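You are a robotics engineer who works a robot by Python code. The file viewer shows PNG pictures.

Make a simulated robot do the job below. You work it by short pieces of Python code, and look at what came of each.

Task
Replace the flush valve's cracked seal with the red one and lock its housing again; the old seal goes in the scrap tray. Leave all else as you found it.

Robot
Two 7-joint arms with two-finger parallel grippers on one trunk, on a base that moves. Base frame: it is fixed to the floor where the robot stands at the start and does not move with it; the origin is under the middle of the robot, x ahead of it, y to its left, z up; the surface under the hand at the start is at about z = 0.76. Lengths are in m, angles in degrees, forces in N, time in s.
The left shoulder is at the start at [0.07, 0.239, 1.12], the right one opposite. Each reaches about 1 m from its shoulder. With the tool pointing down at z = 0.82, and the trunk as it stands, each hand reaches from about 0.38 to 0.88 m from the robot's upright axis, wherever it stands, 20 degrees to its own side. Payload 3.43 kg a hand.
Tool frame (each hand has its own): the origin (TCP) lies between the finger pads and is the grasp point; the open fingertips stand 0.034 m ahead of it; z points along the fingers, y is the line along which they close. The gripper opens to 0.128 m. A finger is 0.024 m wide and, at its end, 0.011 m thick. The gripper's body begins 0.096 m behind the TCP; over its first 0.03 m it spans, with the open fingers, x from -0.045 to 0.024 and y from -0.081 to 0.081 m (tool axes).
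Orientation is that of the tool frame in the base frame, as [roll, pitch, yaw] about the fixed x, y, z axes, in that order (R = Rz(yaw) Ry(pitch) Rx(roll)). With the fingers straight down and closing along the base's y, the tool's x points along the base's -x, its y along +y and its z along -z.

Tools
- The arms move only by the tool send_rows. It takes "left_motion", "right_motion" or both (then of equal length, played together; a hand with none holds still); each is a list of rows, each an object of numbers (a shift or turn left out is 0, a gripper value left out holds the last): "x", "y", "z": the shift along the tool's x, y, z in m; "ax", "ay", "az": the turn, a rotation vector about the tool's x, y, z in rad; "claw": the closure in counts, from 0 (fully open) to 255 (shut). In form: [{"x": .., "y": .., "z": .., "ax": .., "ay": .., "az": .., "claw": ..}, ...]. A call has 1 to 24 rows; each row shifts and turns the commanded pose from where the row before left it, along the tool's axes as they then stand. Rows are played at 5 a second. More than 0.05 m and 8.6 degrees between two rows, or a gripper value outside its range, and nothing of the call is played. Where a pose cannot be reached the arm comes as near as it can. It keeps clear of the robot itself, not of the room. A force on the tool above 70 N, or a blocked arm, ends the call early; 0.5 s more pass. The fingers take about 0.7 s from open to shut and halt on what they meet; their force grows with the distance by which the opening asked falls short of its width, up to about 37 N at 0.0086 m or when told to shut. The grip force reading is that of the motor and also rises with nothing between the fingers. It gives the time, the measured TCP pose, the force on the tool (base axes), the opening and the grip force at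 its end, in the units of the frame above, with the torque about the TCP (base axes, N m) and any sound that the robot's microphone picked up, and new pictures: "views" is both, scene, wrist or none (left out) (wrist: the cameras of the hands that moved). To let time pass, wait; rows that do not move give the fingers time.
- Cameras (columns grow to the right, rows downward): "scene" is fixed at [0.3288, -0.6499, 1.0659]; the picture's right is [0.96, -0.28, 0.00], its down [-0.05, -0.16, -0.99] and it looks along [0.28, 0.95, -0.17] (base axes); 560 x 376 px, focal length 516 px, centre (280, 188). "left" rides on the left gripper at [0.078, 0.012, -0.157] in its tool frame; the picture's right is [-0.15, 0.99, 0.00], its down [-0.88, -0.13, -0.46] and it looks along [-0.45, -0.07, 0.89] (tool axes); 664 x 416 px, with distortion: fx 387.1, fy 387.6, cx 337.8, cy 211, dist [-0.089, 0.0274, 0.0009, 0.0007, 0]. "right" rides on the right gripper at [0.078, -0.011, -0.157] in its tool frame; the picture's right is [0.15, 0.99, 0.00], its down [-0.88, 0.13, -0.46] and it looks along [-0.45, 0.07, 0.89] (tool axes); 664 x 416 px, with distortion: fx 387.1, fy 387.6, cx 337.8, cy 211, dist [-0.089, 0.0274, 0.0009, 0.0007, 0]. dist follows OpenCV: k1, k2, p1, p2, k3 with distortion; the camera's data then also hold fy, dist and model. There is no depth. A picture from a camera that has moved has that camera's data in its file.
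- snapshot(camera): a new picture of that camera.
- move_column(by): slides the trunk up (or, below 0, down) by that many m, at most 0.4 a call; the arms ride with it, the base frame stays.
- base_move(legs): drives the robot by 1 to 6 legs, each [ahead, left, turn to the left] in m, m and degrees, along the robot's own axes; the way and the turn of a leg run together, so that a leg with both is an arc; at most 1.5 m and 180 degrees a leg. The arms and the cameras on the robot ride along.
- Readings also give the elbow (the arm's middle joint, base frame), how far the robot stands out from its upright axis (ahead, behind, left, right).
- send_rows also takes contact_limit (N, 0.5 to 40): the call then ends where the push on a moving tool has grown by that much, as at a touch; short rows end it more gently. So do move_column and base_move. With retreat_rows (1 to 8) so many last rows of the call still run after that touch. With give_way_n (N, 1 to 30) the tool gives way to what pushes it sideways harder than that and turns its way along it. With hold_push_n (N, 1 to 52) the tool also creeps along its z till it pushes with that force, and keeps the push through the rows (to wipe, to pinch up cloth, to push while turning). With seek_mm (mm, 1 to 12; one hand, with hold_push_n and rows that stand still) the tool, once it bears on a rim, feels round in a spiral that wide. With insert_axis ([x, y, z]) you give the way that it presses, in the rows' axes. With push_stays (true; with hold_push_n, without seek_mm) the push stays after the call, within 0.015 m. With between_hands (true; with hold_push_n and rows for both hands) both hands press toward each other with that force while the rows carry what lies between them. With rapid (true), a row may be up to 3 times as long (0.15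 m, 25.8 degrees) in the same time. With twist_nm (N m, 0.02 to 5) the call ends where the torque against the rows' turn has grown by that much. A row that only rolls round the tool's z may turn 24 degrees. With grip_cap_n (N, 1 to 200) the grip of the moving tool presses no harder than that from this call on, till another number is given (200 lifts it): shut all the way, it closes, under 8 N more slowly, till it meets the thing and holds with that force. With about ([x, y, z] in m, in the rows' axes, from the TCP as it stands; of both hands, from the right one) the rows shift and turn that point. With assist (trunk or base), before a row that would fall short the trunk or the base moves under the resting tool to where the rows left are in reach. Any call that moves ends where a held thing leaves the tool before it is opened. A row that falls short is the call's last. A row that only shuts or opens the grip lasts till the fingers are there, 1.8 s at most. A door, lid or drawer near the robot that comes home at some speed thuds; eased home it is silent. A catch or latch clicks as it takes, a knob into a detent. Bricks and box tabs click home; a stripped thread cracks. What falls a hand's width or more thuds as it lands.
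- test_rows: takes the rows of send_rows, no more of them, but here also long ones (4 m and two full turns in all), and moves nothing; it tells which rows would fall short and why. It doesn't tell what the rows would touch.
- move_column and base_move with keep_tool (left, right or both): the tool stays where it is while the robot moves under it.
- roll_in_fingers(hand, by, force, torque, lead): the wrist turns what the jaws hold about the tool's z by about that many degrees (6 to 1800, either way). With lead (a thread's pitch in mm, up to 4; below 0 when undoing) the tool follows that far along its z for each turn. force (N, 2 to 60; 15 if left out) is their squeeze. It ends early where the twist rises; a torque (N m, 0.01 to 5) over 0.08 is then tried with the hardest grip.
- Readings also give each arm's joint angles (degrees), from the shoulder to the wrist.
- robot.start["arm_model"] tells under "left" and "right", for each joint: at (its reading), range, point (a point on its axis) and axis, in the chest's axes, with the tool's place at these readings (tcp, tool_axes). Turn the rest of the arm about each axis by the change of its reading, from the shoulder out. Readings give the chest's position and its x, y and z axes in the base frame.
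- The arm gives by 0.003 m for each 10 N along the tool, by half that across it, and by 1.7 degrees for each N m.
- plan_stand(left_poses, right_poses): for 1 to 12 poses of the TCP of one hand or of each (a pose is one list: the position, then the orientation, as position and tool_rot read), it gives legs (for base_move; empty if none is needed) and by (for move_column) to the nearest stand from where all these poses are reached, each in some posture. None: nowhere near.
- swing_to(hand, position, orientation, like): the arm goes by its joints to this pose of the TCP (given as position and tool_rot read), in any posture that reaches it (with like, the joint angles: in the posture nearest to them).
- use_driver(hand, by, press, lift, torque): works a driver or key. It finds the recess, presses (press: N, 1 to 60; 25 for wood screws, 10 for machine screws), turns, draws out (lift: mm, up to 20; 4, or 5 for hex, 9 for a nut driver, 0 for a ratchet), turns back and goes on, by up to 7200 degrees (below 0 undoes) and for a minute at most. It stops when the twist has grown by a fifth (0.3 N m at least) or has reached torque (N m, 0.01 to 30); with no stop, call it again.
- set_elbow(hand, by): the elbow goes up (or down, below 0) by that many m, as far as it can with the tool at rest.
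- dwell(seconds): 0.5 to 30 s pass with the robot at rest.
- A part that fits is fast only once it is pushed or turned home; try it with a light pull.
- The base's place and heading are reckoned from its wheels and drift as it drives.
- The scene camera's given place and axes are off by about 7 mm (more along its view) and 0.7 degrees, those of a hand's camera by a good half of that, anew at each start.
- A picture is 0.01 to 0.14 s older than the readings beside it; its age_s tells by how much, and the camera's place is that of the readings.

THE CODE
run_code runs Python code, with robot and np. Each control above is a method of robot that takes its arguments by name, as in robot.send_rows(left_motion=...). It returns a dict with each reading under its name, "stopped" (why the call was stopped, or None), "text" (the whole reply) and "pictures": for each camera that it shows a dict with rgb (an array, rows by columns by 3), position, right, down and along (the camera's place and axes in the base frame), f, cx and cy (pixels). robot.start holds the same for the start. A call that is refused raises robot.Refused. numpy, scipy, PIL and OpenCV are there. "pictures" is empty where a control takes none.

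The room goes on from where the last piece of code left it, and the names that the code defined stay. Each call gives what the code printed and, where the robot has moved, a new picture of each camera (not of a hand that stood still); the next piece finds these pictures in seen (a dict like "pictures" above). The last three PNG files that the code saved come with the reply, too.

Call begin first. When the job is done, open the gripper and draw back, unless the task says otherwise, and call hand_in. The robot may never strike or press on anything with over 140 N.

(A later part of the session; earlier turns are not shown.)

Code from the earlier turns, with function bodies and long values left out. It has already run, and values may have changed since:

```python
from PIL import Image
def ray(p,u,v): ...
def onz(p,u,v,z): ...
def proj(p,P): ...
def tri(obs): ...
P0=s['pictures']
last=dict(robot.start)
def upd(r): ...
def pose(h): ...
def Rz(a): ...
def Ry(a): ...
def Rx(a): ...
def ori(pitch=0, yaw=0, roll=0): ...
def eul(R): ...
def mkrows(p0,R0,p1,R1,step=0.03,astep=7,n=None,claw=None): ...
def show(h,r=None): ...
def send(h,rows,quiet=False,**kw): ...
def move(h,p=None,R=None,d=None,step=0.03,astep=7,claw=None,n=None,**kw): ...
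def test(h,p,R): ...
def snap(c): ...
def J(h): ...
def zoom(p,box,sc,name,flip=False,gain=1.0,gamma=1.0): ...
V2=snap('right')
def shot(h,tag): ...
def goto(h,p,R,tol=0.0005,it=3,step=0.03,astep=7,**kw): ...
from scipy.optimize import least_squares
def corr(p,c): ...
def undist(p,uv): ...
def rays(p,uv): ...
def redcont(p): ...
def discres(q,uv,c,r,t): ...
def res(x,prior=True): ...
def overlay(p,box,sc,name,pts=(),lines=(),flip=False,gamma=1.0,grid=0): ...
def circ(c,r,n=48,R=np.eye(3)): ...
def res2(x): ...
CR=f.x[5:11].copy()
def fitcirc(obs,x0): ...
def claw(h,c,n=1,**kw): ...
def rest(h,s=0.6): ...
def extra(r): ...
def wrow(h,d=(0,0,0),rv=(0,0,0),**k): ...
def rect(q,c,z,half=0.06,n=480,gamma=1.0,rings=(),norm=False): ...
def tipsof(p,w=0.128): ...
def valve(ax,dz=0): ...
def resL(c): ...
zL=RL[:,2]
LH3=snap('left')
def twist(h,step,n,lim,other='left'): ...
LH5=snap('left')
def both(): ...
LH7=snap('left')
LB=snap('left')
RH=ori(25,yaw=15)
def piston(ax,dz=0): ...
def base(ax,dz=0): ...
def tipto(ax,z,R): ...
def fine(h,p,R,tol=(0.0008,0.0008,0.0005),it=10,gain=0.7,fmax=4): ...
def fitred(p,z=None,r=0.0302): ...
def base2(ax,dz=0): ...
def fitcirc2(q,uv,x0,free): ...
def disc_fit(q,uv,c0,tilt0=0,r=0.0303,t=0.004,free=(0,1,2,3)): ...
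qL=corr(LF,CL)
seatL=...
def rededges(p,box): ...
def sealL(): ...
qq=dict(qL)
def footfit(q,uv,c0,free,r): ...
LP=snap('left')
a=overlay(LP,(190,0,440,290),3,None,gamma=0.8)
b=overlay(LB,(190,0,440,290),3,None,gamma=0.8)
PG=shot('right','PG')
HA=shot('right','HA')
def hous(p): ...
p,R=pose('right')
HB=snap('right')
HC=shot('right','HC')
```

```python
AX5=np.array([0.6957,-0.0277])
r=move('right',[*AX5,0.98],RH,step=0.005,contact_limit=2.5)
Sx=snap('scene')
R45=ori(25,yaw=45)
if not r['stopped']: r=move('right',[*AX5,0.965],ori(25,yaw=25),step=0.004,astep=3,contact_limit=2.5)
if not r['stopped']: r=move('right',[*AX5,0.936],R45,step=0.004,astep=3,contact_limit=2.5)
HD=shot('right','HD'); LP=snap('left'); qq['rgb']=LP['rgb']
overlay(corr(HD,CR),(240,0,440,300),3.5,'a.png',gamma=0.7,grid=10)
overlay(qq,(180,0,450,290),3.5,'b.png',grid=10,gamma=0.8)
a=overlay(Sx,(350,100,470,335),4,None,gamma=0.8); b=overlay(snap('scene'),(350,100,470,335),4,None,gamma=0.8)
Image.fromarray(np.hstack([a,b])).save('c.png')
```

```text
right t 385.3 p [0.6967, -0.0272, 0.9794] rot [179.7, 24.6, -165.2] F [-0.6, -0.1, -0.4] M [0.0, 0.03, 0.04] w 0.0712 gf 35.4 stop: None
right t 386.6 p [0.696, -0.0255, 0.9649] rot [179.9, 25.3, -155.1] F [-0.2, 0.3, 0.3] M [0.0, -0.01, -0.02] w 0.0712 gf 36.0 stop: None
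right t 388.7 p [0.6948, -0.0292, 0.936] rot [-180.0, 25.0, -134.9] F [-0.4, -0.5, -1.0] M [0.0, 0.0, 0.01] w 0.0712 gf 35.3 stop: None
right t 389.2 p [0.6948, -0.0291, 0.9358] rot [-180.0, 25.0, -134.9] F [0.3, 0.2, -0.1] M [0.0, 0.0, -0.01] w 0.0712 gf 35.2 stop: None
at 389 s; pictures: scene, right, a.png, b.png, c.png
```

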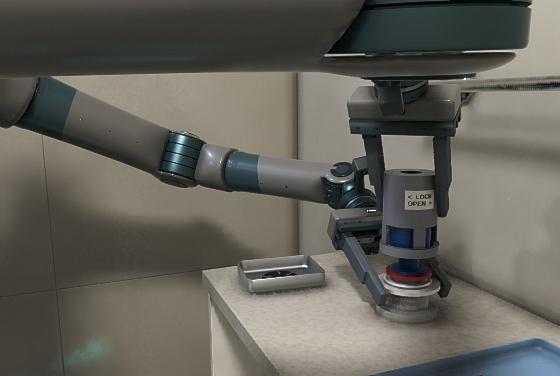

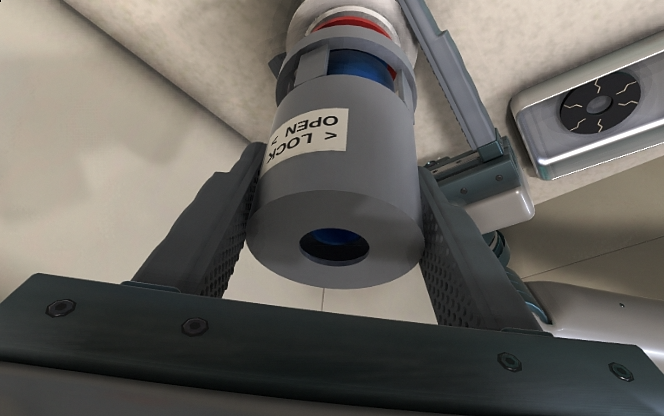

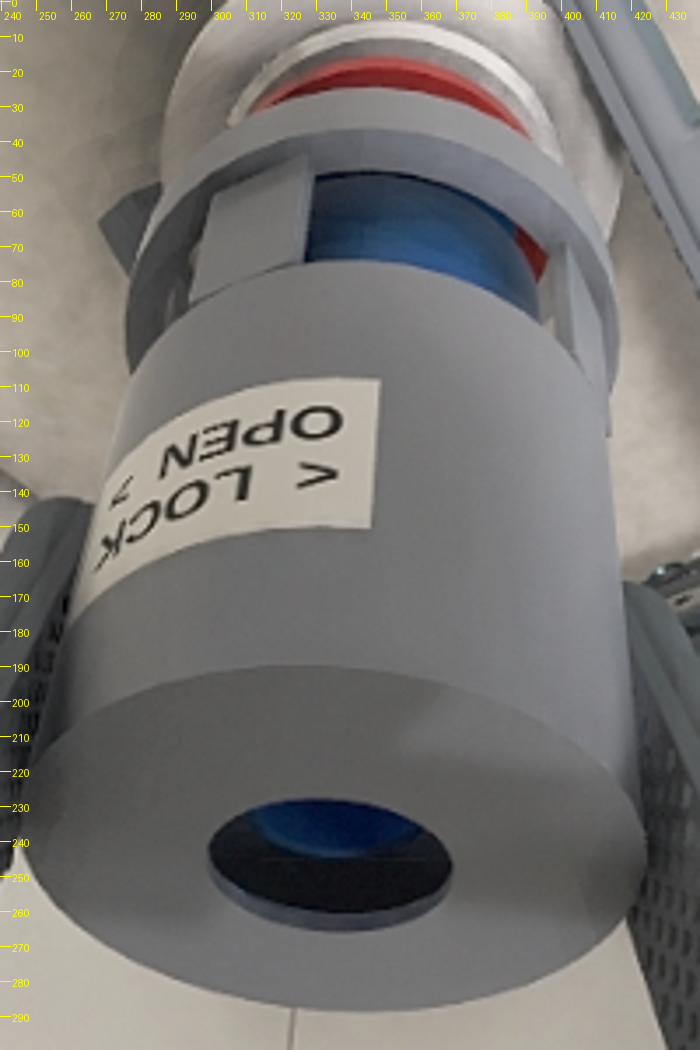

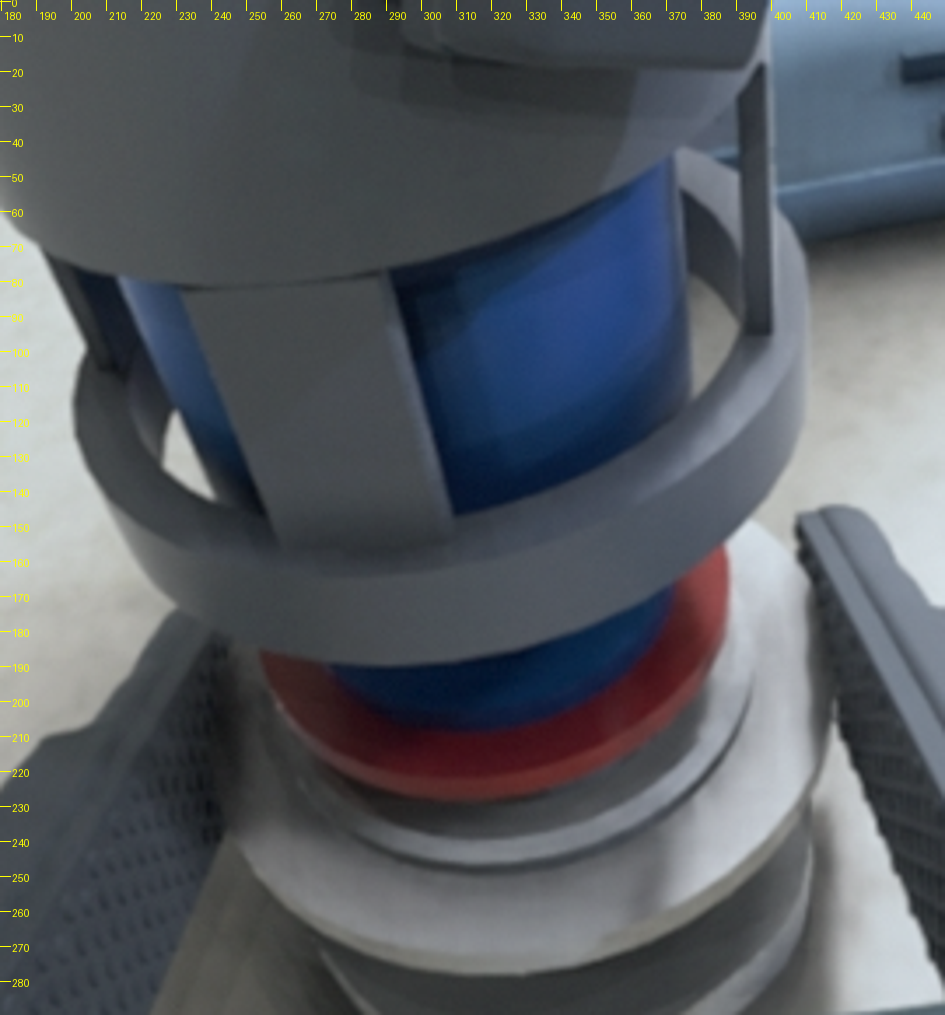

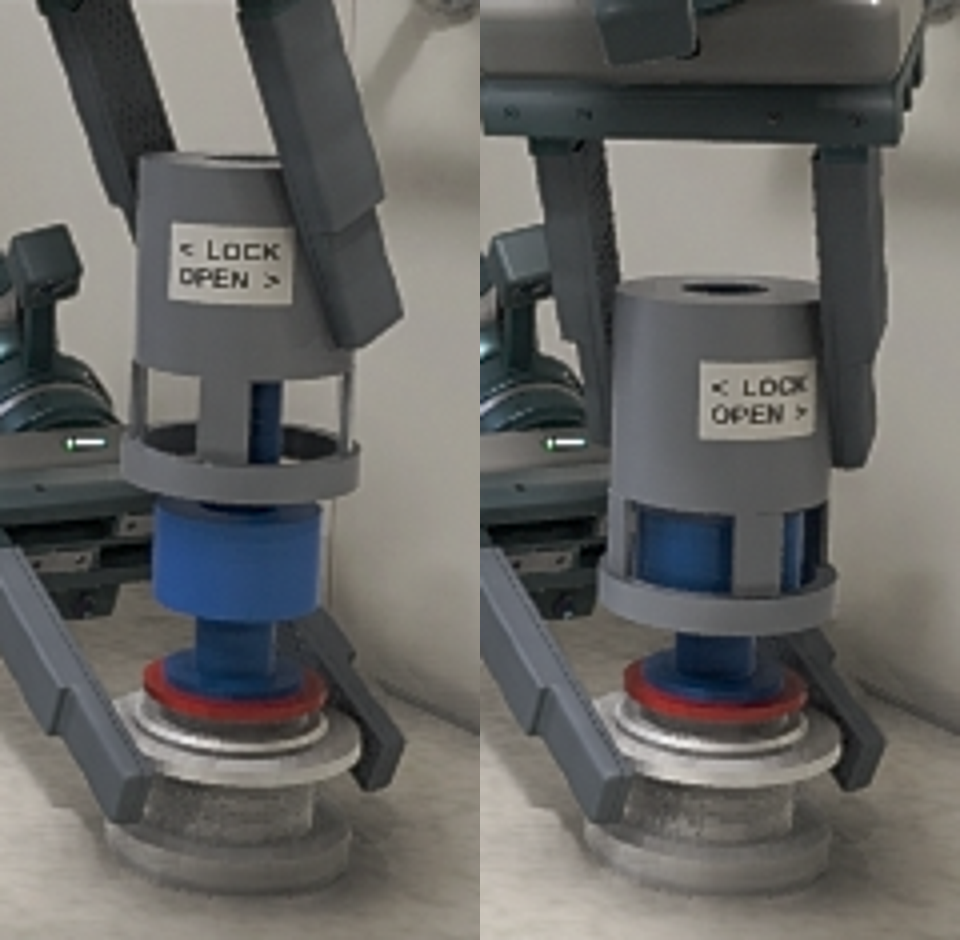

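```python
def ringfit(q,uv,c0,free,r,h=0.012):
    d=rays(q,np.array(uv,float)); o=q['position']; x0=np.r_[c0,r]; free=list(free)
    def rs(y):
        x=x0.copy(); x[free]=y
        ds=[np.linalg.norm((o+d*((x[2]+z-o[2])/d[:,2:3]))[:,:2]-x[:2],axis=1)-x[3] for z in np.linspace(0,h,13)]
        return np.min(ds,0)*1000
    f=least_squares(rs,x0[free],x_scale=1e-3); x=x0.copy(); x[free]=f.x; return x,round(float(np.std(f.fun)),2)
uv=[(200.7,115),(204,131),(222,167),(250,185),(290,189.5),(340,181),(385,155),(405,128),(410.5,95),(405,67),(388,48)]
for fr in [(0,2,3),(0,1,2)]:
    x,s_=ringfit(qL,uv,seatL[:3]+[0,0,0.03],fr,0.0398); print('L',(x[:3]-seatL[:3])*1000,x[3],s_)
q=corr(HD,CR); zb=HD['tcp'][0][2]-0.0872
print('R ring',ringfit(q,[(275,92),(279,69),(293,46),(315,30),(345,24.3),(376,31),(400,49),(413,74),(416.3,95)],[*AX5,zb],(0,1),0.0398))
print('R step',fitcirc2(q,[(304,34),(315,18),(332,8),(350,5.3),(370,10),(388,23),(399,46)],[*AX5,0.8085,0.0327],[0,1]))
print('R hole',fitcirc2(q,[(299,243),(310,231),(331,227.3),(355,232),(369,246),(360,260),(338,265.7),(312,260)],[*AX5,zb+0.1095,0.0145],[0,1,3]))
print('R top',fitcirc2(q,[(245,233),(270,202),(325,189.3),(390,202),(425,243),(400,276),(345,288.5),(280,275)],[*AX5,zb+0.1095,0.036],[0,1,2]))
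print('R tube far rim',fitcirc2(q,[(309,232),(318,240.5),(336,244.7),(350,242),(360,235)],[*AX5,0.9485,0.013],[0,1]))
print(HD['tcp'][0])
```

```text
L [-0.1693  0.     32.8974] 0.038382923147321925 0.36
L [ 0.3474 -4.1692 30.0028] 0.0398 0.4
R ring (array([ 0.6969, -0.0285,  0.8486,  0.0398]), 0.23)
R step (array([ 0.6968, -0.0277,  0.8085,  0.0327]), 0.18)
R hole (array([ 0.6967, -0.028 ,  0.9581,  0.0144]), 0.14)
R top (array([ 0.6955, -0.0292,  0.9592,  0.036 ]), 0.22)
R tube far rim (array([ 0.6963, -0.0292,  0.9485,  0.013 ]), 0.62)
[ 0.6948 -0.0291  0.9358]
at 389 s; pictures: none, as the robot has not moved
```

```python
send('right',[wrow('right',d=(0,0.0003,-0.002)),dict(x=0)],quiet=True)
for i in range(30):
    z=last['right_position'][2]
    st=0.0015 if (z>0.92 or z<0.905) else 0.003
    r=send('right',[wrow('right',d=(0,0,-st)),dict(x=0),dict(x=0)],quiet=True)
    print(r['right_position'],r['right_mean force'],r['right_moment'],r['left_mean force']); extra(r)
    if r['right_mean force'][2]>2.5: break
LP=snap('left'); qq['rgb']=LP['rgb']
a=overlay(LP,(220,110,440,310),3.5,None,gamma=0.7); b=overlay(LH7,(220,110,440,310),3.5,None,gamma=0.7)
Image.fromarray(np.hstack([a,b])).save('a.png')
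```

```text
[0.695, -0.0305, 0.9339] [0.29, 0.0, -0.66] [0.02, -0.02, -0.01] [0.07, 0.33, 0.93]
[0.6955, -0.0283, 0.9328] [-0.23, -0.27, -0.97] [0.01, 0.0, -0.02] [-0.07, -0.02, 0.87]
[0.6942, -0.0284, 0.9308] [0.04, -0.21, -0.89] [0.01, 0.01, -0.03] [-0.44, 0.05, 0.63]
[0.6961, -0.0291, 0.9286] [-0.06, -0.53, -0.61] [0.0, 0.0, -0.01] [0.2, 0.17, 0.75]
[0.695, -0.0279, 0.9273] [0.23, -0.31, -0.49] [-0.01, 0.01, -0.03] [0.45, 0.04, 0.67]
[0.6957, -0.029, 0.9252] [0.12, 0.41, -0.8] [0.01, 0.0, -0.01] [0.17, -0.23, 0.68]
[0.6956, -0.0269, 0.9243] [0.09, 0.21, -0.42] [0.01, -0.01, -0.01] [-0.26, 0.04, 1.12]
[0.6939, -0.0279, 0.9221] [0.01, 0.18, -0.43] [0.0, 0.0, 0.01] [0.17, -0.15, 0.38]
[0.6965, -0.0286, 0.9208] [-0.21, -0.06, -0.65] [0.01, -0.01, 0.0] [0.1, 0.57, 1.21]
[0.6962, -0.0294, 0.9191] [-0.38, -0.33, -0.53] [-0.05, 0.01, 0.04] [0.28, 0.26, 0.57]
[0.6952, -0.0295, 0.916] [0.16, -0.44, -0.99] [0.02, 0.0, -0.01] [-0.04, -0.25, 0.6]
[0.6966, -0.0279, 0.9132] [-0.04, -0.32, -0.74] [0.0, -0.03, 0.0] [0.29, -0.05, 1.1]
[0.6963, -0.0295, 0.9097] [-0.09, 0.58, -1.07] [0.0, -0.02, 0.03] [0.22, -0.06, 1.03]
[0.6949, -0.0304, 0.9067] [0.12, 0.02, -0.83] [0.02, -0.06, -0.01] [0.24, -0.3, 0.61]
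[0.6957, -0.0296, 0.9046] [0.12, 0.08, -1.0] [-0.02, 0.0, -0.01] [-0.46, 0.24, 0.62]
[0.6967, -0.0284, 0.9033] [-0.28, 0.07, -0.76] [0.0, 0.02, -0.01] [0.05, -0.31, 0.78]
[0.6965, -0.0284, 0.9004] [-0.28, -0.02, -0.87] [0.03, -0.01, 0.02] [0.11, -0.06, 0.41]
[0.6956, -0.0268, 0.8996] [0.35, 0.04, -0.66] [0.01, 0.02, 0.02] [-0.09, 0.18, 0.94]
[0.6955, -0.0281, 0.8995] [-0.63, -0.03, -0.28] [0.0, -0.04, 0.0] [0.25, -0.2, 0.48]
[0.6951, -0.0274, 0.8976] [0.18, -0.28, -0.86] [0.01, -0.02, 0.0] [0.27, 0.08, 0.66]
[0.694, -0.0286, 0.895] [0.04, 0.27, -0.48] [-0.01, -0.01, 0.0] [-0.1, -0.15, 0.62]
[0.6951, -0.0286, 0.894] [0.07, 0.47, -0.12] [0.02, -0.01, 0.01] [-0.41, -0.19, 0.56]
[0.6947, -0.0275, 0.8923] [0.39, 0.19, -1.03] [0.1, -0.01, -0.02] [-0.76, -0.19, 0.86]
[0.6946, -0.0275, 0.8923] [1.77, 0.94, 1.73] [0.03, 0.08, -0.04] [0.25, -0.79, 0.79]
[0.6946, -0.0275, 0.8923] [1.66, 1.93, 5.91] [-0.32, 0.35, 0.05] [-0.06, -1.56, 0.73]
at 407 s; pictures: scene, right, a.png
```

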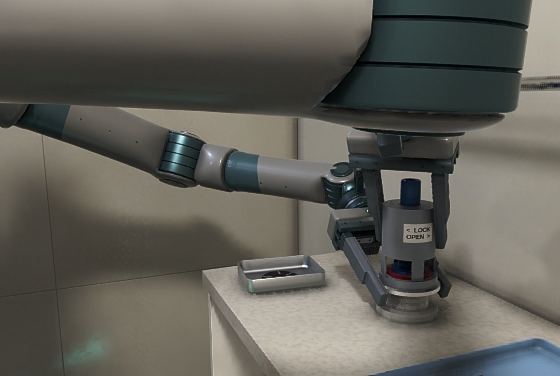

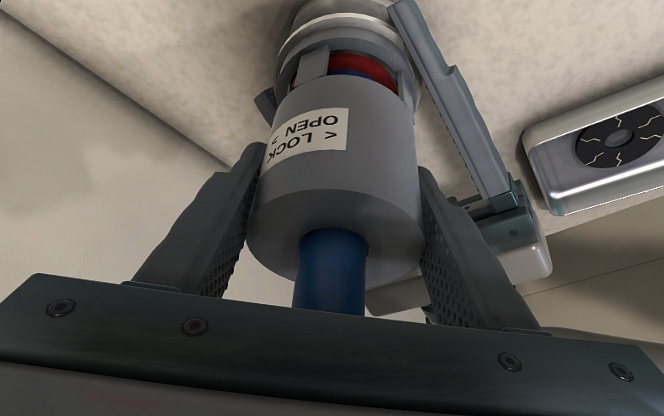

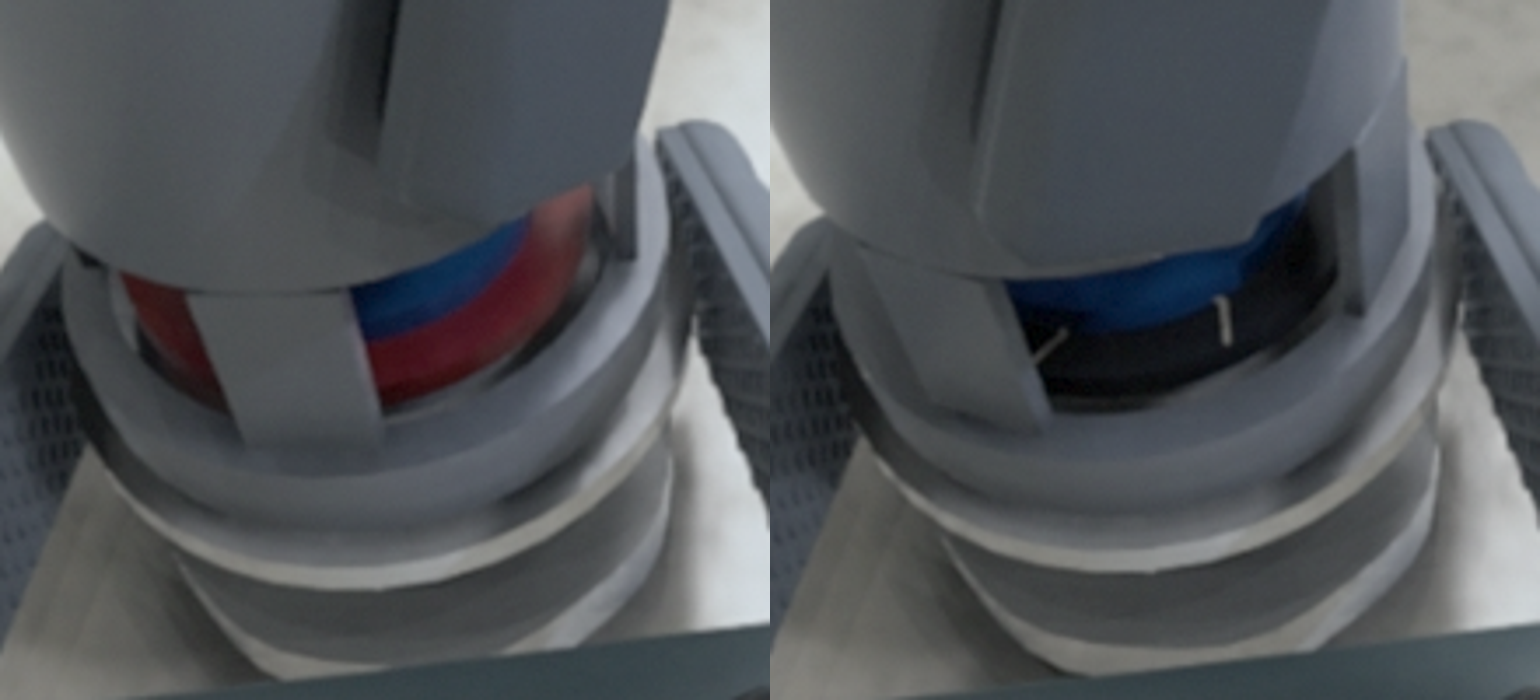

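```python
HE=snap('right')
for i in range(16):
    r=send('right',[wrow('right',rv=(0,0,-3))],twist_nm=0.7,quiet=True); both(); extra(r)
    if r['stopped'] or abs(r['right_moment'][2])>0.6 or np.linalg.norm(r['right_force'])>18: break
LP=snap('left')
a=overlay(LP,(220,110,440,310),3.5,None,gamma=0.7); b=overlay(LH5,(220,110,440,310),3.5,None,gamma=0.7)
Image.fromarray(np.hstack([a,b])).save('a.png')
```

```text
407.8 [0.6945, -0.0275, 0.8923] [180.0, 25.0, -137.7] F [2.3, 1.8, 7.8] M [0.19, 0.34, 0.04] | L [0.6949, -0.0189, 0.8051] [0.4, 0.3, 0.9] [-0.17, -0.22, -0.08]
408.4 [0.6949, -0.0274, 0.8921] [179.8, 24.8, -140.7] F [-0.2, 0.2, 6.3] M [0.02, -0.07, 0.05] | L [0.695, -0.0188, 0.805] [1.0, -0.3, -0.3] [-0.11, 0.28, 0.01]
408.9 [0.6948, -0.0275, 0.8921] [179.9, 24.9, -143.7] F [0.7, 1.3, 7.6] M [0.1, 0.53, 0.05] | L [0.6949, -0.0188, 0.805] [0.4, -0.3, 0.6] [-0.12, -0.32, -0.09]
409.7 [0.6949, -0.0277, 0.8921] [179.8, 24.8, -146.6] F [0.1, 2.2, 5.7] M [0.28, -0.02, 0.09] | L [0.6949, -0.019, 0.805] [1.9, -0.5, -0.1] [-0.29, 0.14, -0.05]
410.2 [0.6946, -0.0278, 0.8921] [179.8, 25.1, -149.5] F [0.2, 2.7, 4.6] M [-0.05, 0.42, 0.06] | L [0.6948, -0.019, 0.8051] [-1.2, -0.8, 1.4] [0.12, -0.21, -0.12]
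410.8 [0.6947, -0.0277, 0.892] [179.9, 25.0, -152.9] F [0.4, 1.0, 6.2] M [-0.11, 0.48, 0.03] | L [0.6948, -0.019, 0.805] [0.1, -0.9, 0.6] [0.19, -0.19, -0.06]
411.5 [0.6947, -0.0278, 0.8919] [179.8, 25.0, -155.9] F [-0.5, 1.8, 5.3] M [-0.12, 0.3, 0.04] | L [0.6948, -0.019, 0.805] [1.2, -2.3, 0.4] [0.14, 0.11, 0.02]
412.1 [0.6948, -0.0277, 0.8919] [179.9, 25.0, -158.5] F [1.0, 2.5, 4.8] M [0.09, 0.51, 0.03] | L [0.6949, -0.019, 0.805] [0.0, -1.3, 0.9] [0.02, -0.28, -0.1]
412.7 [0.6947, -0.0277, 0.8918] [179.9, 25.1, -161.7] F [1.6, 0.5, 5.9] M [0.41, 0.1, 0.07] | L [0.6948, -0.019, 0.805] [-0.7, -0.2, 0.3] [-0.37, -0.08, -0.06]
413.2 [0.6968, -0.0281, 0.8912] [179.7, 24.9, -164.7] F [0.9, 0.2, 6.4] M [0.13, 0.22, 0.1] | L [0.6949, -0.0189, 0.805] [1.0, 0.1, -0.4] [-0.36, -0.11, -0.01]
413.7 [0.6968, -0.0281, 0.8912] [179.9, 25.0, -167.6] F [-0.4, 0.4, 5.8] M [0.34, 0.41, 0.05] | L [0.6949, -0.0189, 0.805] [0.1, -0.6, 0.0] [-0.37, -0.24, -0.13]
414.4 [0.6968, -0.028, 0.8911] [179.9, 25.0, -170.9] F [2.2, 0.0, 6.5] M [0.3, 0.23, 0.03] | L [0.6949, -0.0188, 0.805] [-0.1, 0.0, 0.4] [-0.26, -0.11, -0.1]
414.9 [0.6967, -0.0279, 0.8911] [179.8, 25.0, -173.5] F [1.3, 0.2, 7.1] M [0.07, 0.31, 0.07] | L [0.6948, -0.0187, 0.805] [-0.1, -1.2, 1.0] [0.04, -0.22, -0.14]
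415.6 [0.6964, -0.0282, 0.8911] [179.7, 25.1, -176.9] F [2.9, 1.0, 7.5] M [0.23, 0.14, 0.07] | L [0.6947, -0.0188, 0.805] [-1.2, 0.9, 0.9] [-0.23, -0.07, -0.11]
416.2 [0.6966, -0.0281, 0.891] [179.8, 24.9, -179.8] F [2.5, 0.7, 4.9] M [0.26, -0.16, 0.01] | L [0.6947, -0.0188, 0.805] [-0.4, 0.6, 0.6] [-0.23, 0.16, 0.04]
417.0 [0.6964, -0.0281, 0.891] [179.8, 25.0, 177.1] F [2.6, 0.6, 5.9] M [0.32, 0.09, 0.08] | L [0.6947, -0.0188, 0.805] [-1.6, -1.1, -0.6] [-0.26, -0.08, -0.11]
at 417 s; pictures: scene, right, a.png
```

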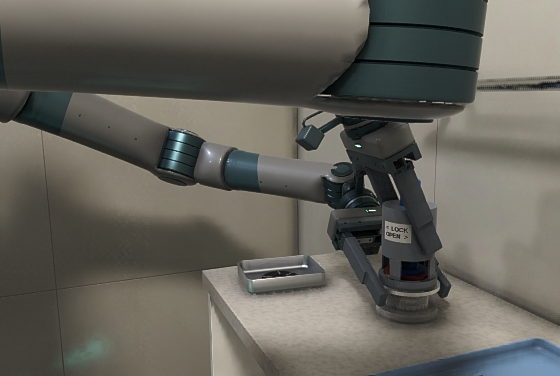

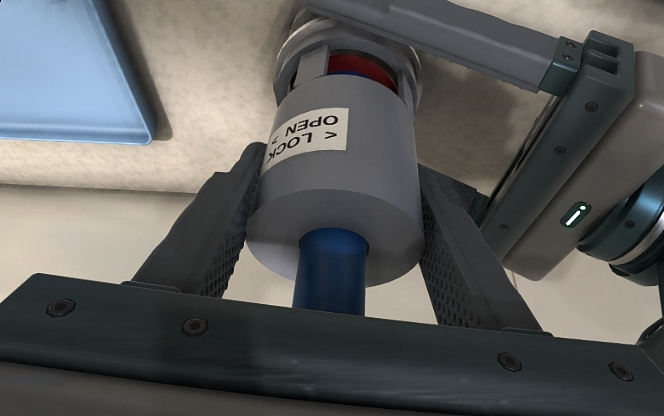

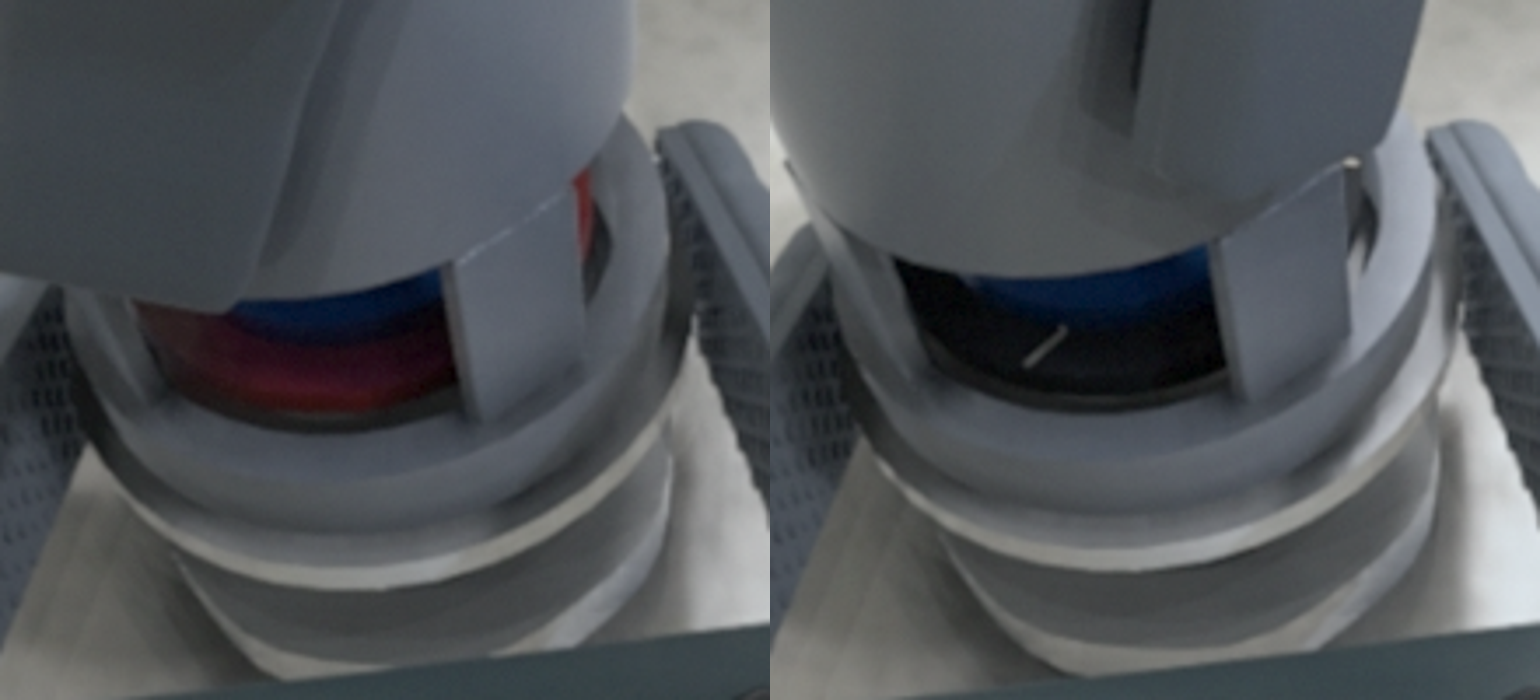

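```python
n=0
for i in range(7):
    r=send('right',[wrow('right',d=(0,0,0.0012)),dict(x=0),dict(x=0)],quiet=True); both(); n+=1
    if r['right_mean force'][2]<-5: break
eng=r['right_mean force'][2]<-5; print('engaged',eng)
for i in range(7):
    r=send('right',[wrow('right',d=(0,0,-0.0012)),dict(x=0),dict(x=0)],quiet=True); both()
    if r['right_mean force'][2]>0: break
if eng:
    claw('right',105,quiet=True); claw('right',80,quiet=True)
    move('right',[0.6955,-0.028,0.892],ori(25,yaw=25),astep=4,contact_limit=4)
    move('right',[0.6955,-0.028,0.892],ori(25,yaw=54),astep=4,contact_limit=4)
    HF=shot('right','HF')
    c=HF['tcp'][0]
    overlay(corr(HF,CR),(220,10,450,310),3.5,'a.png',lines=[circ([c[0],c[1],0.914],0.036),circ([c[0],c[1],0.846],0.036)],gamma=0.8)
```

```text
417.6 [0.6965, -0.0281, 0.8909] [179.9, 25.0, 177.0] F [2.9, 1.3, 4.4] M [0.08, 0.26, 0.05] | L [0.6947, -0.0187, 0.805] [-1.1, -0.9, 1.3] [0.07, -0.18, -0.05]
418.3 [0.6969, -0.0282, 0.8909] [179.8, 24.9, 177.0] F [0.1, 1.5, 0.6] M [0.0, 0.36, 0.04] | L [0.695, -0.0188, 0.805] [-0.7, -0.8, 0.7] [0.13, -0.15, -0.12]
419.0 [0.6969, -0.0284, 0.8911] [179.8, 25.1, 177.1] F [-0.1, 1.5, -3.3] M [0.12, -0.08, -0.01] | L [0.6947, -0.0197, 0.8053] [-0.5, -1.9, 1.8] [-0.02, 0.08, -0.02]
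419.8 [0.6972, -0.0277, 0.8916] [179.9, 25.1, 177.1] F [0.1, 0.8, -5.2] M [0.34, 0.05, 0.08] | L [0.6969, -0.019, 0.8069] [0.3, -0.1, 2.0] [-0.31, -0.08, -0.01]
engaged True
420.5 [0.6973, -0.0278, 0.8917] [179.9, 25.1, 177.1] F [-0.9, 0.5, -5.8] M [0.31, 0.1, 0.05] | L [0.6969, -0.019, 0.807] [-0.4, -0.9, 2.2] [-0.31, -0.13, -0.04]
421.2 [0.6972, -0.0279, 0.8909] [179.8, 25.1, 177.1] F [-0.1, 1.4, -3.3] M [0.17, 0.07, 0.03] | L [0.6951, -0.0191, 0.805] [0.5, -1.6, 1.5] [-0.12, 0.06, 0.02]
421.9 [0.697, -0.028, 0.8909] [179.8, 25.1, 177.1] F [-0.4, 0.9, -0.9] M [0.14, 0.0, -0.05] | L [0.6949, -0.0192, 0.805] [0.4, 0.5, 1.5] [-0.1, 0.12, 0.07]
422.6 [0.6969, -0.028, 0.8909] [179.8, 25.1, 177.1] F [0.9, 1.7, 2.5] M [-0.11, 0.22, 0.04] | L [0.6948, -0.0192, 0.805] [0.4, -1.6, 1.1] [0.17, -0.1, -0.03]
right t 426.1 p [0.6945, -0.0288, 0.8901] rot [180.0, 25.2, -154.9] F [-1.0, 0.7, 0.4] M [-0.01, 0.04, 0.0] w 0.0874 gf 0.1 stop: None
right t 428.1 p [0.6968, -0.0285, 0.8922] rot [180.0, 24.9, -126.2] F [-0.3, 0.9, 0.5] M [-0.01, 0.01, -0.01] w 0.0874 gf 0.0 stop: None
right t 428.6 p [0.6966, -0.0283, 0.8921] rot [-180.0, 24.8, -126.4] F [-0.5, -0.1, 0.2] M [0.0, 0.0, -0.01] w 0.0874 gf 0.2 stop: None
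at 429 s; pictures: scene, right, a.png
```

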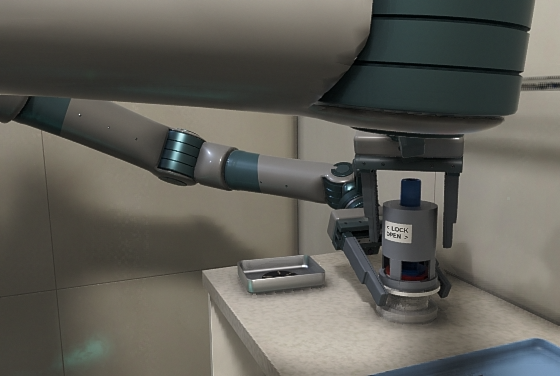

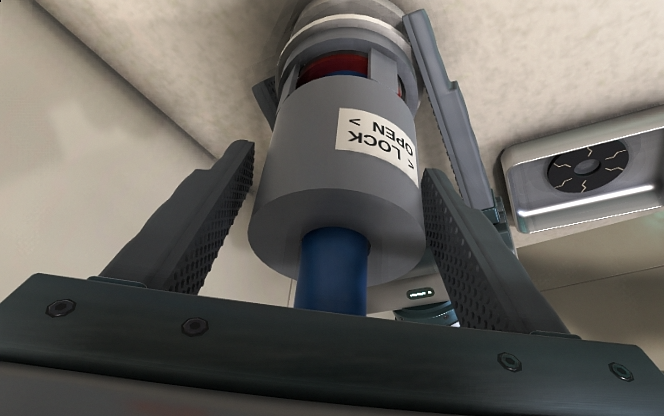

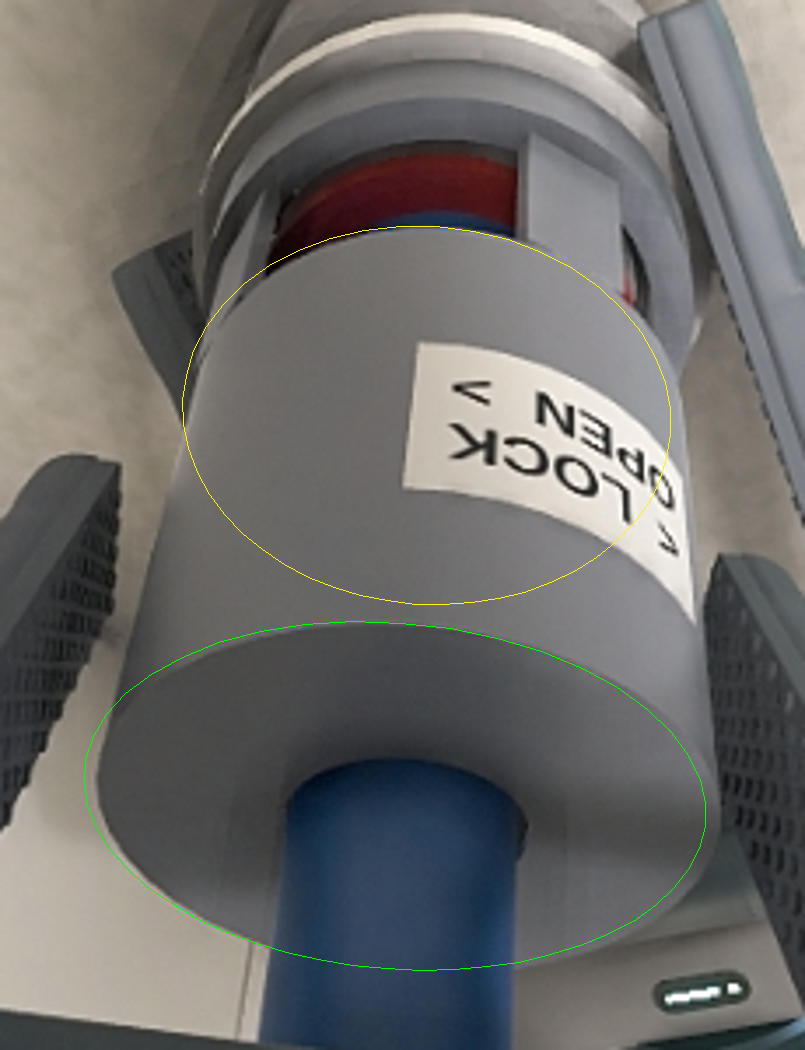

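```python
send('right',[dict(y=0.0012),dict(x=0)],quiet=True)
claw('right',100,quiet=True); claw('right',114,quiet=True); claw('right',255); 
send('right',[wrow('right',d=(0,0,-0.001)),dict(x=0)],quiet=True); both()
y0=last['right_tool_rot'][2]; HG=snap('right')
for i in range(28):
    r=send('right',[wrow('right',rv=(0,0,-2))],twist_nm=0.7,quiet=True)
    tot=48+((y0-r['right_tool_rot'][2])%360)
    print(round(tot,1),r['right_position'],'F',r['right_force'],'Mz',r['right_moment'][2],r['left_moment'][2],'Lyaw',r['left_tool_rot'][2]); extra(r)
    if r['stopped'] or (r['right_moment'][2]-r['left_moment'][2])/2>0.62 or np.linalg.norm(r['right_force'])>18: break
LP=snap('left')
a=overlay(LP,(220,110,440,310),3.5,None,gamma=0.7); b=overlay(LH3,(220,110,440,310),3.5,None,gamma=0.7)
Image.fromarray(np.hstack([a,b])).save('a.png')
```

```text
right t 431.1 p [0.6963, -0.0287, 0.8928] rot [-180.0, 24.8, -126.4] F [-0.1, -0.9, 0.9] M [-0.22, -0.07, -0.04] w 0.0725 gf 35.9 stop: None
431.6 [0.6963, -0.0288, 0.8928] [-180.0, 24.8, -126.4] F [0.7, 0.8, 2.7] M [-0.06, 0.17, 0.08] | L [0.6948, -0.0193, 0.805] [0.9, -0.4, 0.8] [0.08, -0.2, -0.01]
49.4 [0.6963, -0.0287, 0.8928] F [0.2, -0.7, 3.8] Mz 0.07 -0.02 Lyaw -89.7
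51.6 [0.6961, -0.0288, 0.8927] F [0.3, 0.9, 3.1] Mz 0.02 0.0 Lyaw -89.8
53.5 [0.6961, -0.0287, 0.8927] F [1.2, -1.5, 2.6] Mz -0.03 0.05 Lyaw -89.7
55.4 [0.696, -0.0287, 0.8927] F [2.1, -0.7, 2.1] Mz -0.02 0.04 Lyaw -89.7
57.5 [0.6961, -0.0288, 0.8926] F [-0.4, 0.9, 3.6] Mz 0.05 -0.05 Lyaw -89.7
59.5 [0.6961, -0.0289, 0.8926] F [0.7, 0.0, 2.2] Mz 0.0 0.05 Lyaw -89.8
61.5 [0.696, -0.0287, 0.8926] F [3.1, -0.4, 3.2] Mz 0.06 -0.09 Lyaw -89.8
63.5 [0.6958, -0.0289, 0.8926] F [1.6, 0.2, 3.6] Mz 0.08 -0.06 Lyaw -90.0
65.4 [0.6958, -0.0288, 0.8925] F [3.1, -1.5, 3.0] Mz 0.09 -0.12 Lyaw -90.0
67.1 [0.6957, -0.0288, 0.8925] F [2.8, 0.7, 3.9] Mz 0.19 -0.23 Lyaw -90.1
69.3 [0.6959, -0.0288, 0.8924] F [1.7, 0.2, 3.2] Mz 0.18 -0.23 Lyaw -90.0
71.1 [0.696, -0.0288, 0.8924] F [-0.3, 0.1, 3.5] Mz 0.21 -0.18 Lyaw -90.0
73.0 [0.6959, -0.0289, 0.8924] F [1.7, -0.2, 1.9] Mz 0.21 -0.17 Lyaw -90.3
75.0 [0.6959, -0.0289, 0.8923] F [-0.3, -0.1, 2.8] Mz 0.28 -0.25 Lyaw -90.1
77.0 [0.6958, -0.0289, 0.8923] F [2.4, -0.7, 2.9] Mz 0.34 -0.38 Lyaw -90.3
78.9 [0.6957, -0.0287, 0.8923] F [2.5, -2.3, 6.5] Mz 0.4 -0.37 Lyaw -90.3
81.1 [0.6957, -0.0288, 0.8923] F [1.1, -1.1, 5.9] Mz 0.43 -0.41 Lyaw -90.4
82.8 [0.6956, -0.0288, 0.8923] F [1.0, 0.1, 3.2] Mz 0.4 -0.39 Lyaw -90.6
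84.7 [0.6942, -0.0264, 0.8929] F [2.2, -2.1, 4.5] Mz 0.53 -0.54 Lyaw -90.6
86.8 [0.6944, -0.0265, 0.8928] F [0.3, -1.1, 4.2] Mz 0.5 -0.57 Lyaw -90.3
88.8 [0.6945, -0.0265, 0.8928] F [0.0, 0.3, 4.0] Mz 0.43 -0.54 Lyaw -90.3
90.9 [0.6943, -0.0266, 0.8928] F [2.4, -0.4, 2.7] Mz 0.52 -0.57 Lyaw -90.6
91.7 [0.6941, -0.0262, 0.8928] F [-0.8, -0.2, 4.0] Mz 1.24 -1.26 Lyaw -91.5
at 445 s; pictures: scene, right, a.png
```

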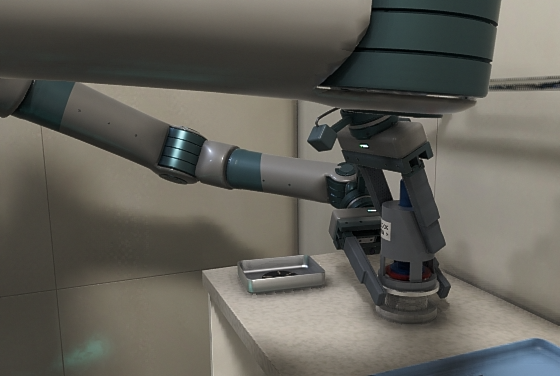

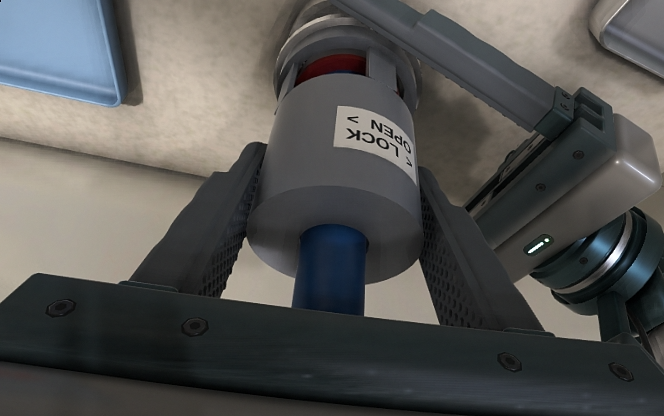

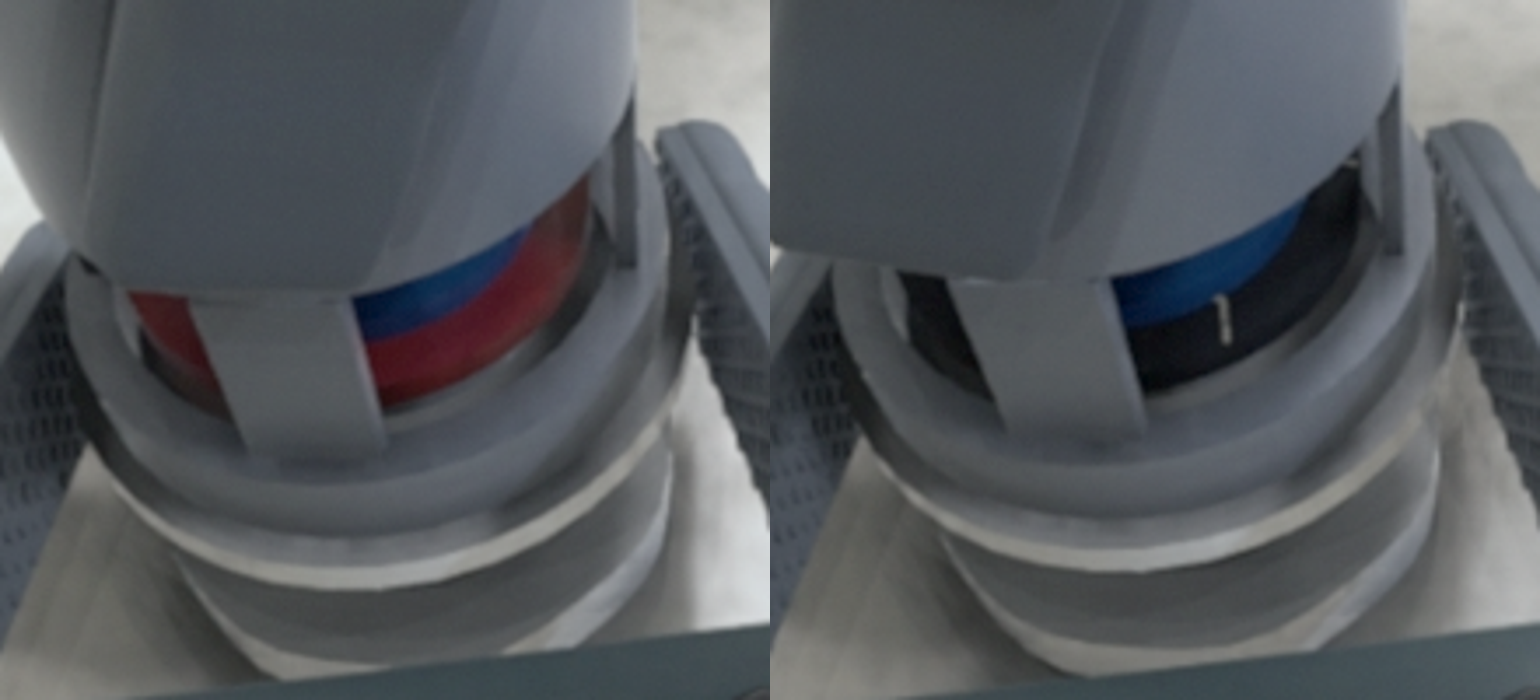

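```python
send('right',[wrow('right',rv=(0,0,1.2)),dict(x=0)]); send('right',[wrow('right',rv=(0,0,1.0)),dict(x=0)]); both()
claw('right',108); claw('right',60,quiet=True)
move('right',d=(-0.02,0,0.085),step=0.01,contact_limit=4)
move('right',[0.58,-0.06,1.0],ori(25),claw=0,quiet=True)
show('left'); claw('left',79); claw('left',0,quiet=True)
move('left',d=-0.09*zL,step=0.012,contact_limit=4)
move('left',[0.66,0.25,0.98],ori(-50,yaw=85),quiet=True); show('left')
move('right',[0.59,-0.03,0.89],ori(40),quiet=True); VF=shot('right','VF')
a=overlay(VF,(230,50,440,330),3.5,None,gamma=0.8,flip=True); b=overlay(V2,(230,50,440,330),3.5,None,gamma=0.8,flip=True)
Image.fromarray(np.hstack([a,b])).save('a.png')
```

```text
right t 445.3 p [0.6944, -0.0263, 0.8928] rot [-179.9, 24.8, -169.7] F [-0.4, 0.0, 3.7] M [-0.05, -0.04, 0.88] w 0.0725 gf 35.9 stop: None
right t 446.0 p [0.6947, -0.0262, 0.8928] rot [179.9, 24.8, -169.0] F [-1.5, -1.3, 3.8] M [0.13, -0.03, 0.39] w 0.0725 gf 35.9 stop: None
446.0 [0.6947, -0.0262, 0.8928] [179.9, 24.8, -169.0] F [-1.5, -1.3, 3.8] M [0.13, -0.03, 0.39] | L [0.695, -0.0188, 0.8048] [0.3, 0.6, -0.7] [-0.29, 0.08, -0.39]
right t 446.9 p [0.6953, -0.0266, 0.8908] rot [-180.0, 24.8, -170.0] F [-0.2, -1.3, -1.0] M [-0.01, -0.02, -0.01] w 0.0735 gf 1.1 stop: None
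right t 451.5 p [0.6759, -0.0275, 0.976] rot [-179.7, 25.1, -170.0] F [-0.1, 0.5, 1.1] M [-0.01, -0.01, -0.01] w 0.0976 gf 0.1 stop: None
left t 452.8 p [0.6952, -0.0192, 0.8048] rot [179.5, -65.3, -89.7] F [-0.6, 0.6, 0.6] M [0.0, 0.09, 0.04] w 0.0857 gf 35.9 stop: None
left t 453.7 p [0.6951, -0.0194, 0.8043] rot [179.2, -65.3, -89.4] F [-0.1, 0.0, -0.5] M [-0.05, 0.01, -0.01] w 0.088 gf 0.1 stop: None
left t 459.1 p [0.6941, 0.0605, 0.843] rot [-179.7, -65.5, -90.3] F [-0.2, 0.2, 0.3] M [0.02, -0.01, 0.0] w 0.1278 gf 0.1 stop: None
left t 461.3 p [0.661, 0.2492, 0.9792] rot [179.7, -49.7, -95.0] F [0.2, 0.1, -0.4] M [-0.03, 0.02, 0.03] w 0.1278 gf 0.0 stop: None
right t 463.8 p [0.5928, -0.0313, 0.8868] rot [-180.0, 39.4, -179.8] F [-1.2, -0.3, -0.8] M [-0.02, 0.0, 0.04] w 0.1278 gf 0.0 stop: None
at 464 s; pictures: scene, right, left, a.png
```

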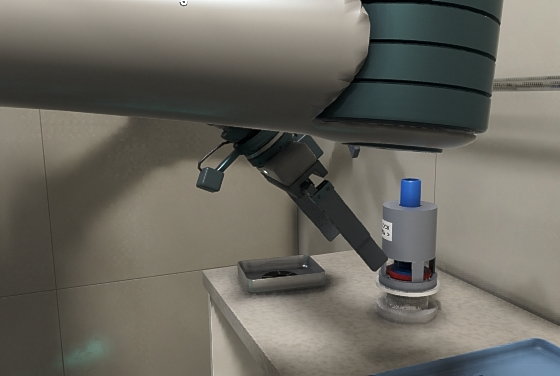

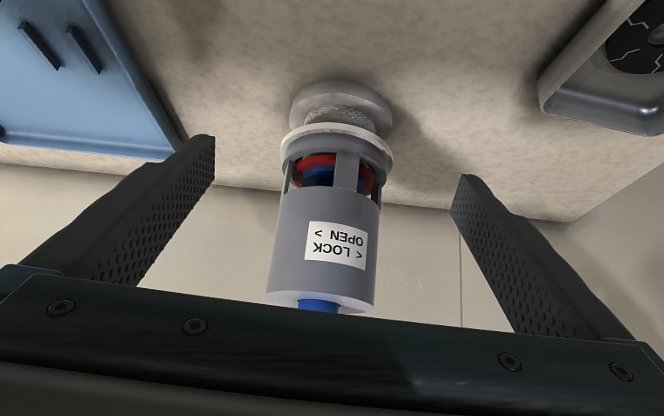

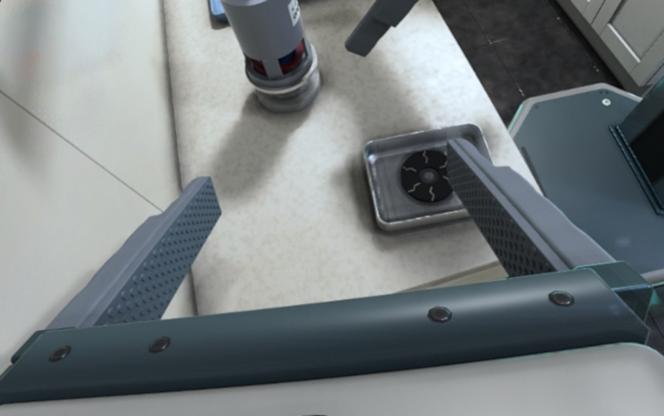

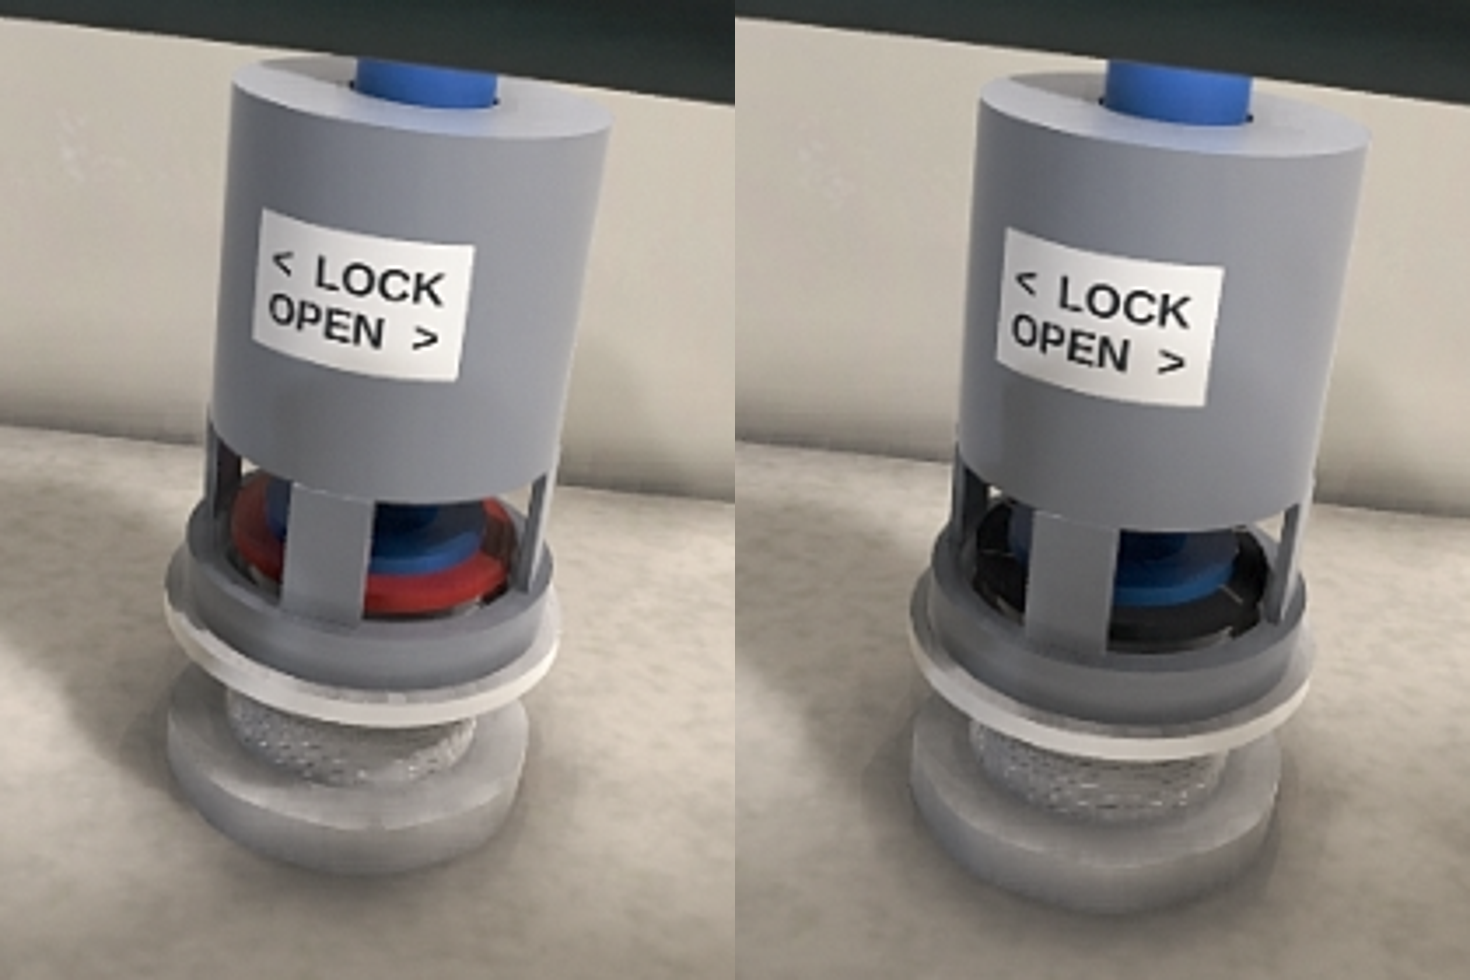

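```python
move('right',[0.53,-0.06,0.98],ori(20),quiet=True)
move('left',[0.63,0.36,1.04],ori(-15,yaw=40),quiet=True)
upd(robot.set_elbow(hand='right',by=0.06))
rest('right',1.5); show('left')
SF=snap('scene')
a=overlay(SF,(190,160,560,376),3,None); b=overlay(P0['scene'],(190,160,560,376),3,None)
Image.fromarray(np.vstack([a,b])).save('a.png')
```

```text
right t 470.8 p [0.5257, -0.0594, 0.9795] rot [-179.9, 20.3, 179.8] F [0.6, 0.0, 0.5] M [0.05, -0.02, 0.02] w 0.1278 gf 0.1 stop: None
left t 470.8 p [0.6291, 0.3601, 1.0421] rot [179.9, -15.1, -139.7] F [-0.2, -0.5, -0.7] M [0.01, -0.03, 0.02] w 0.1278 gf 0.1 stop: None
at 471 s; pictures: scene, right, left, a.png
```

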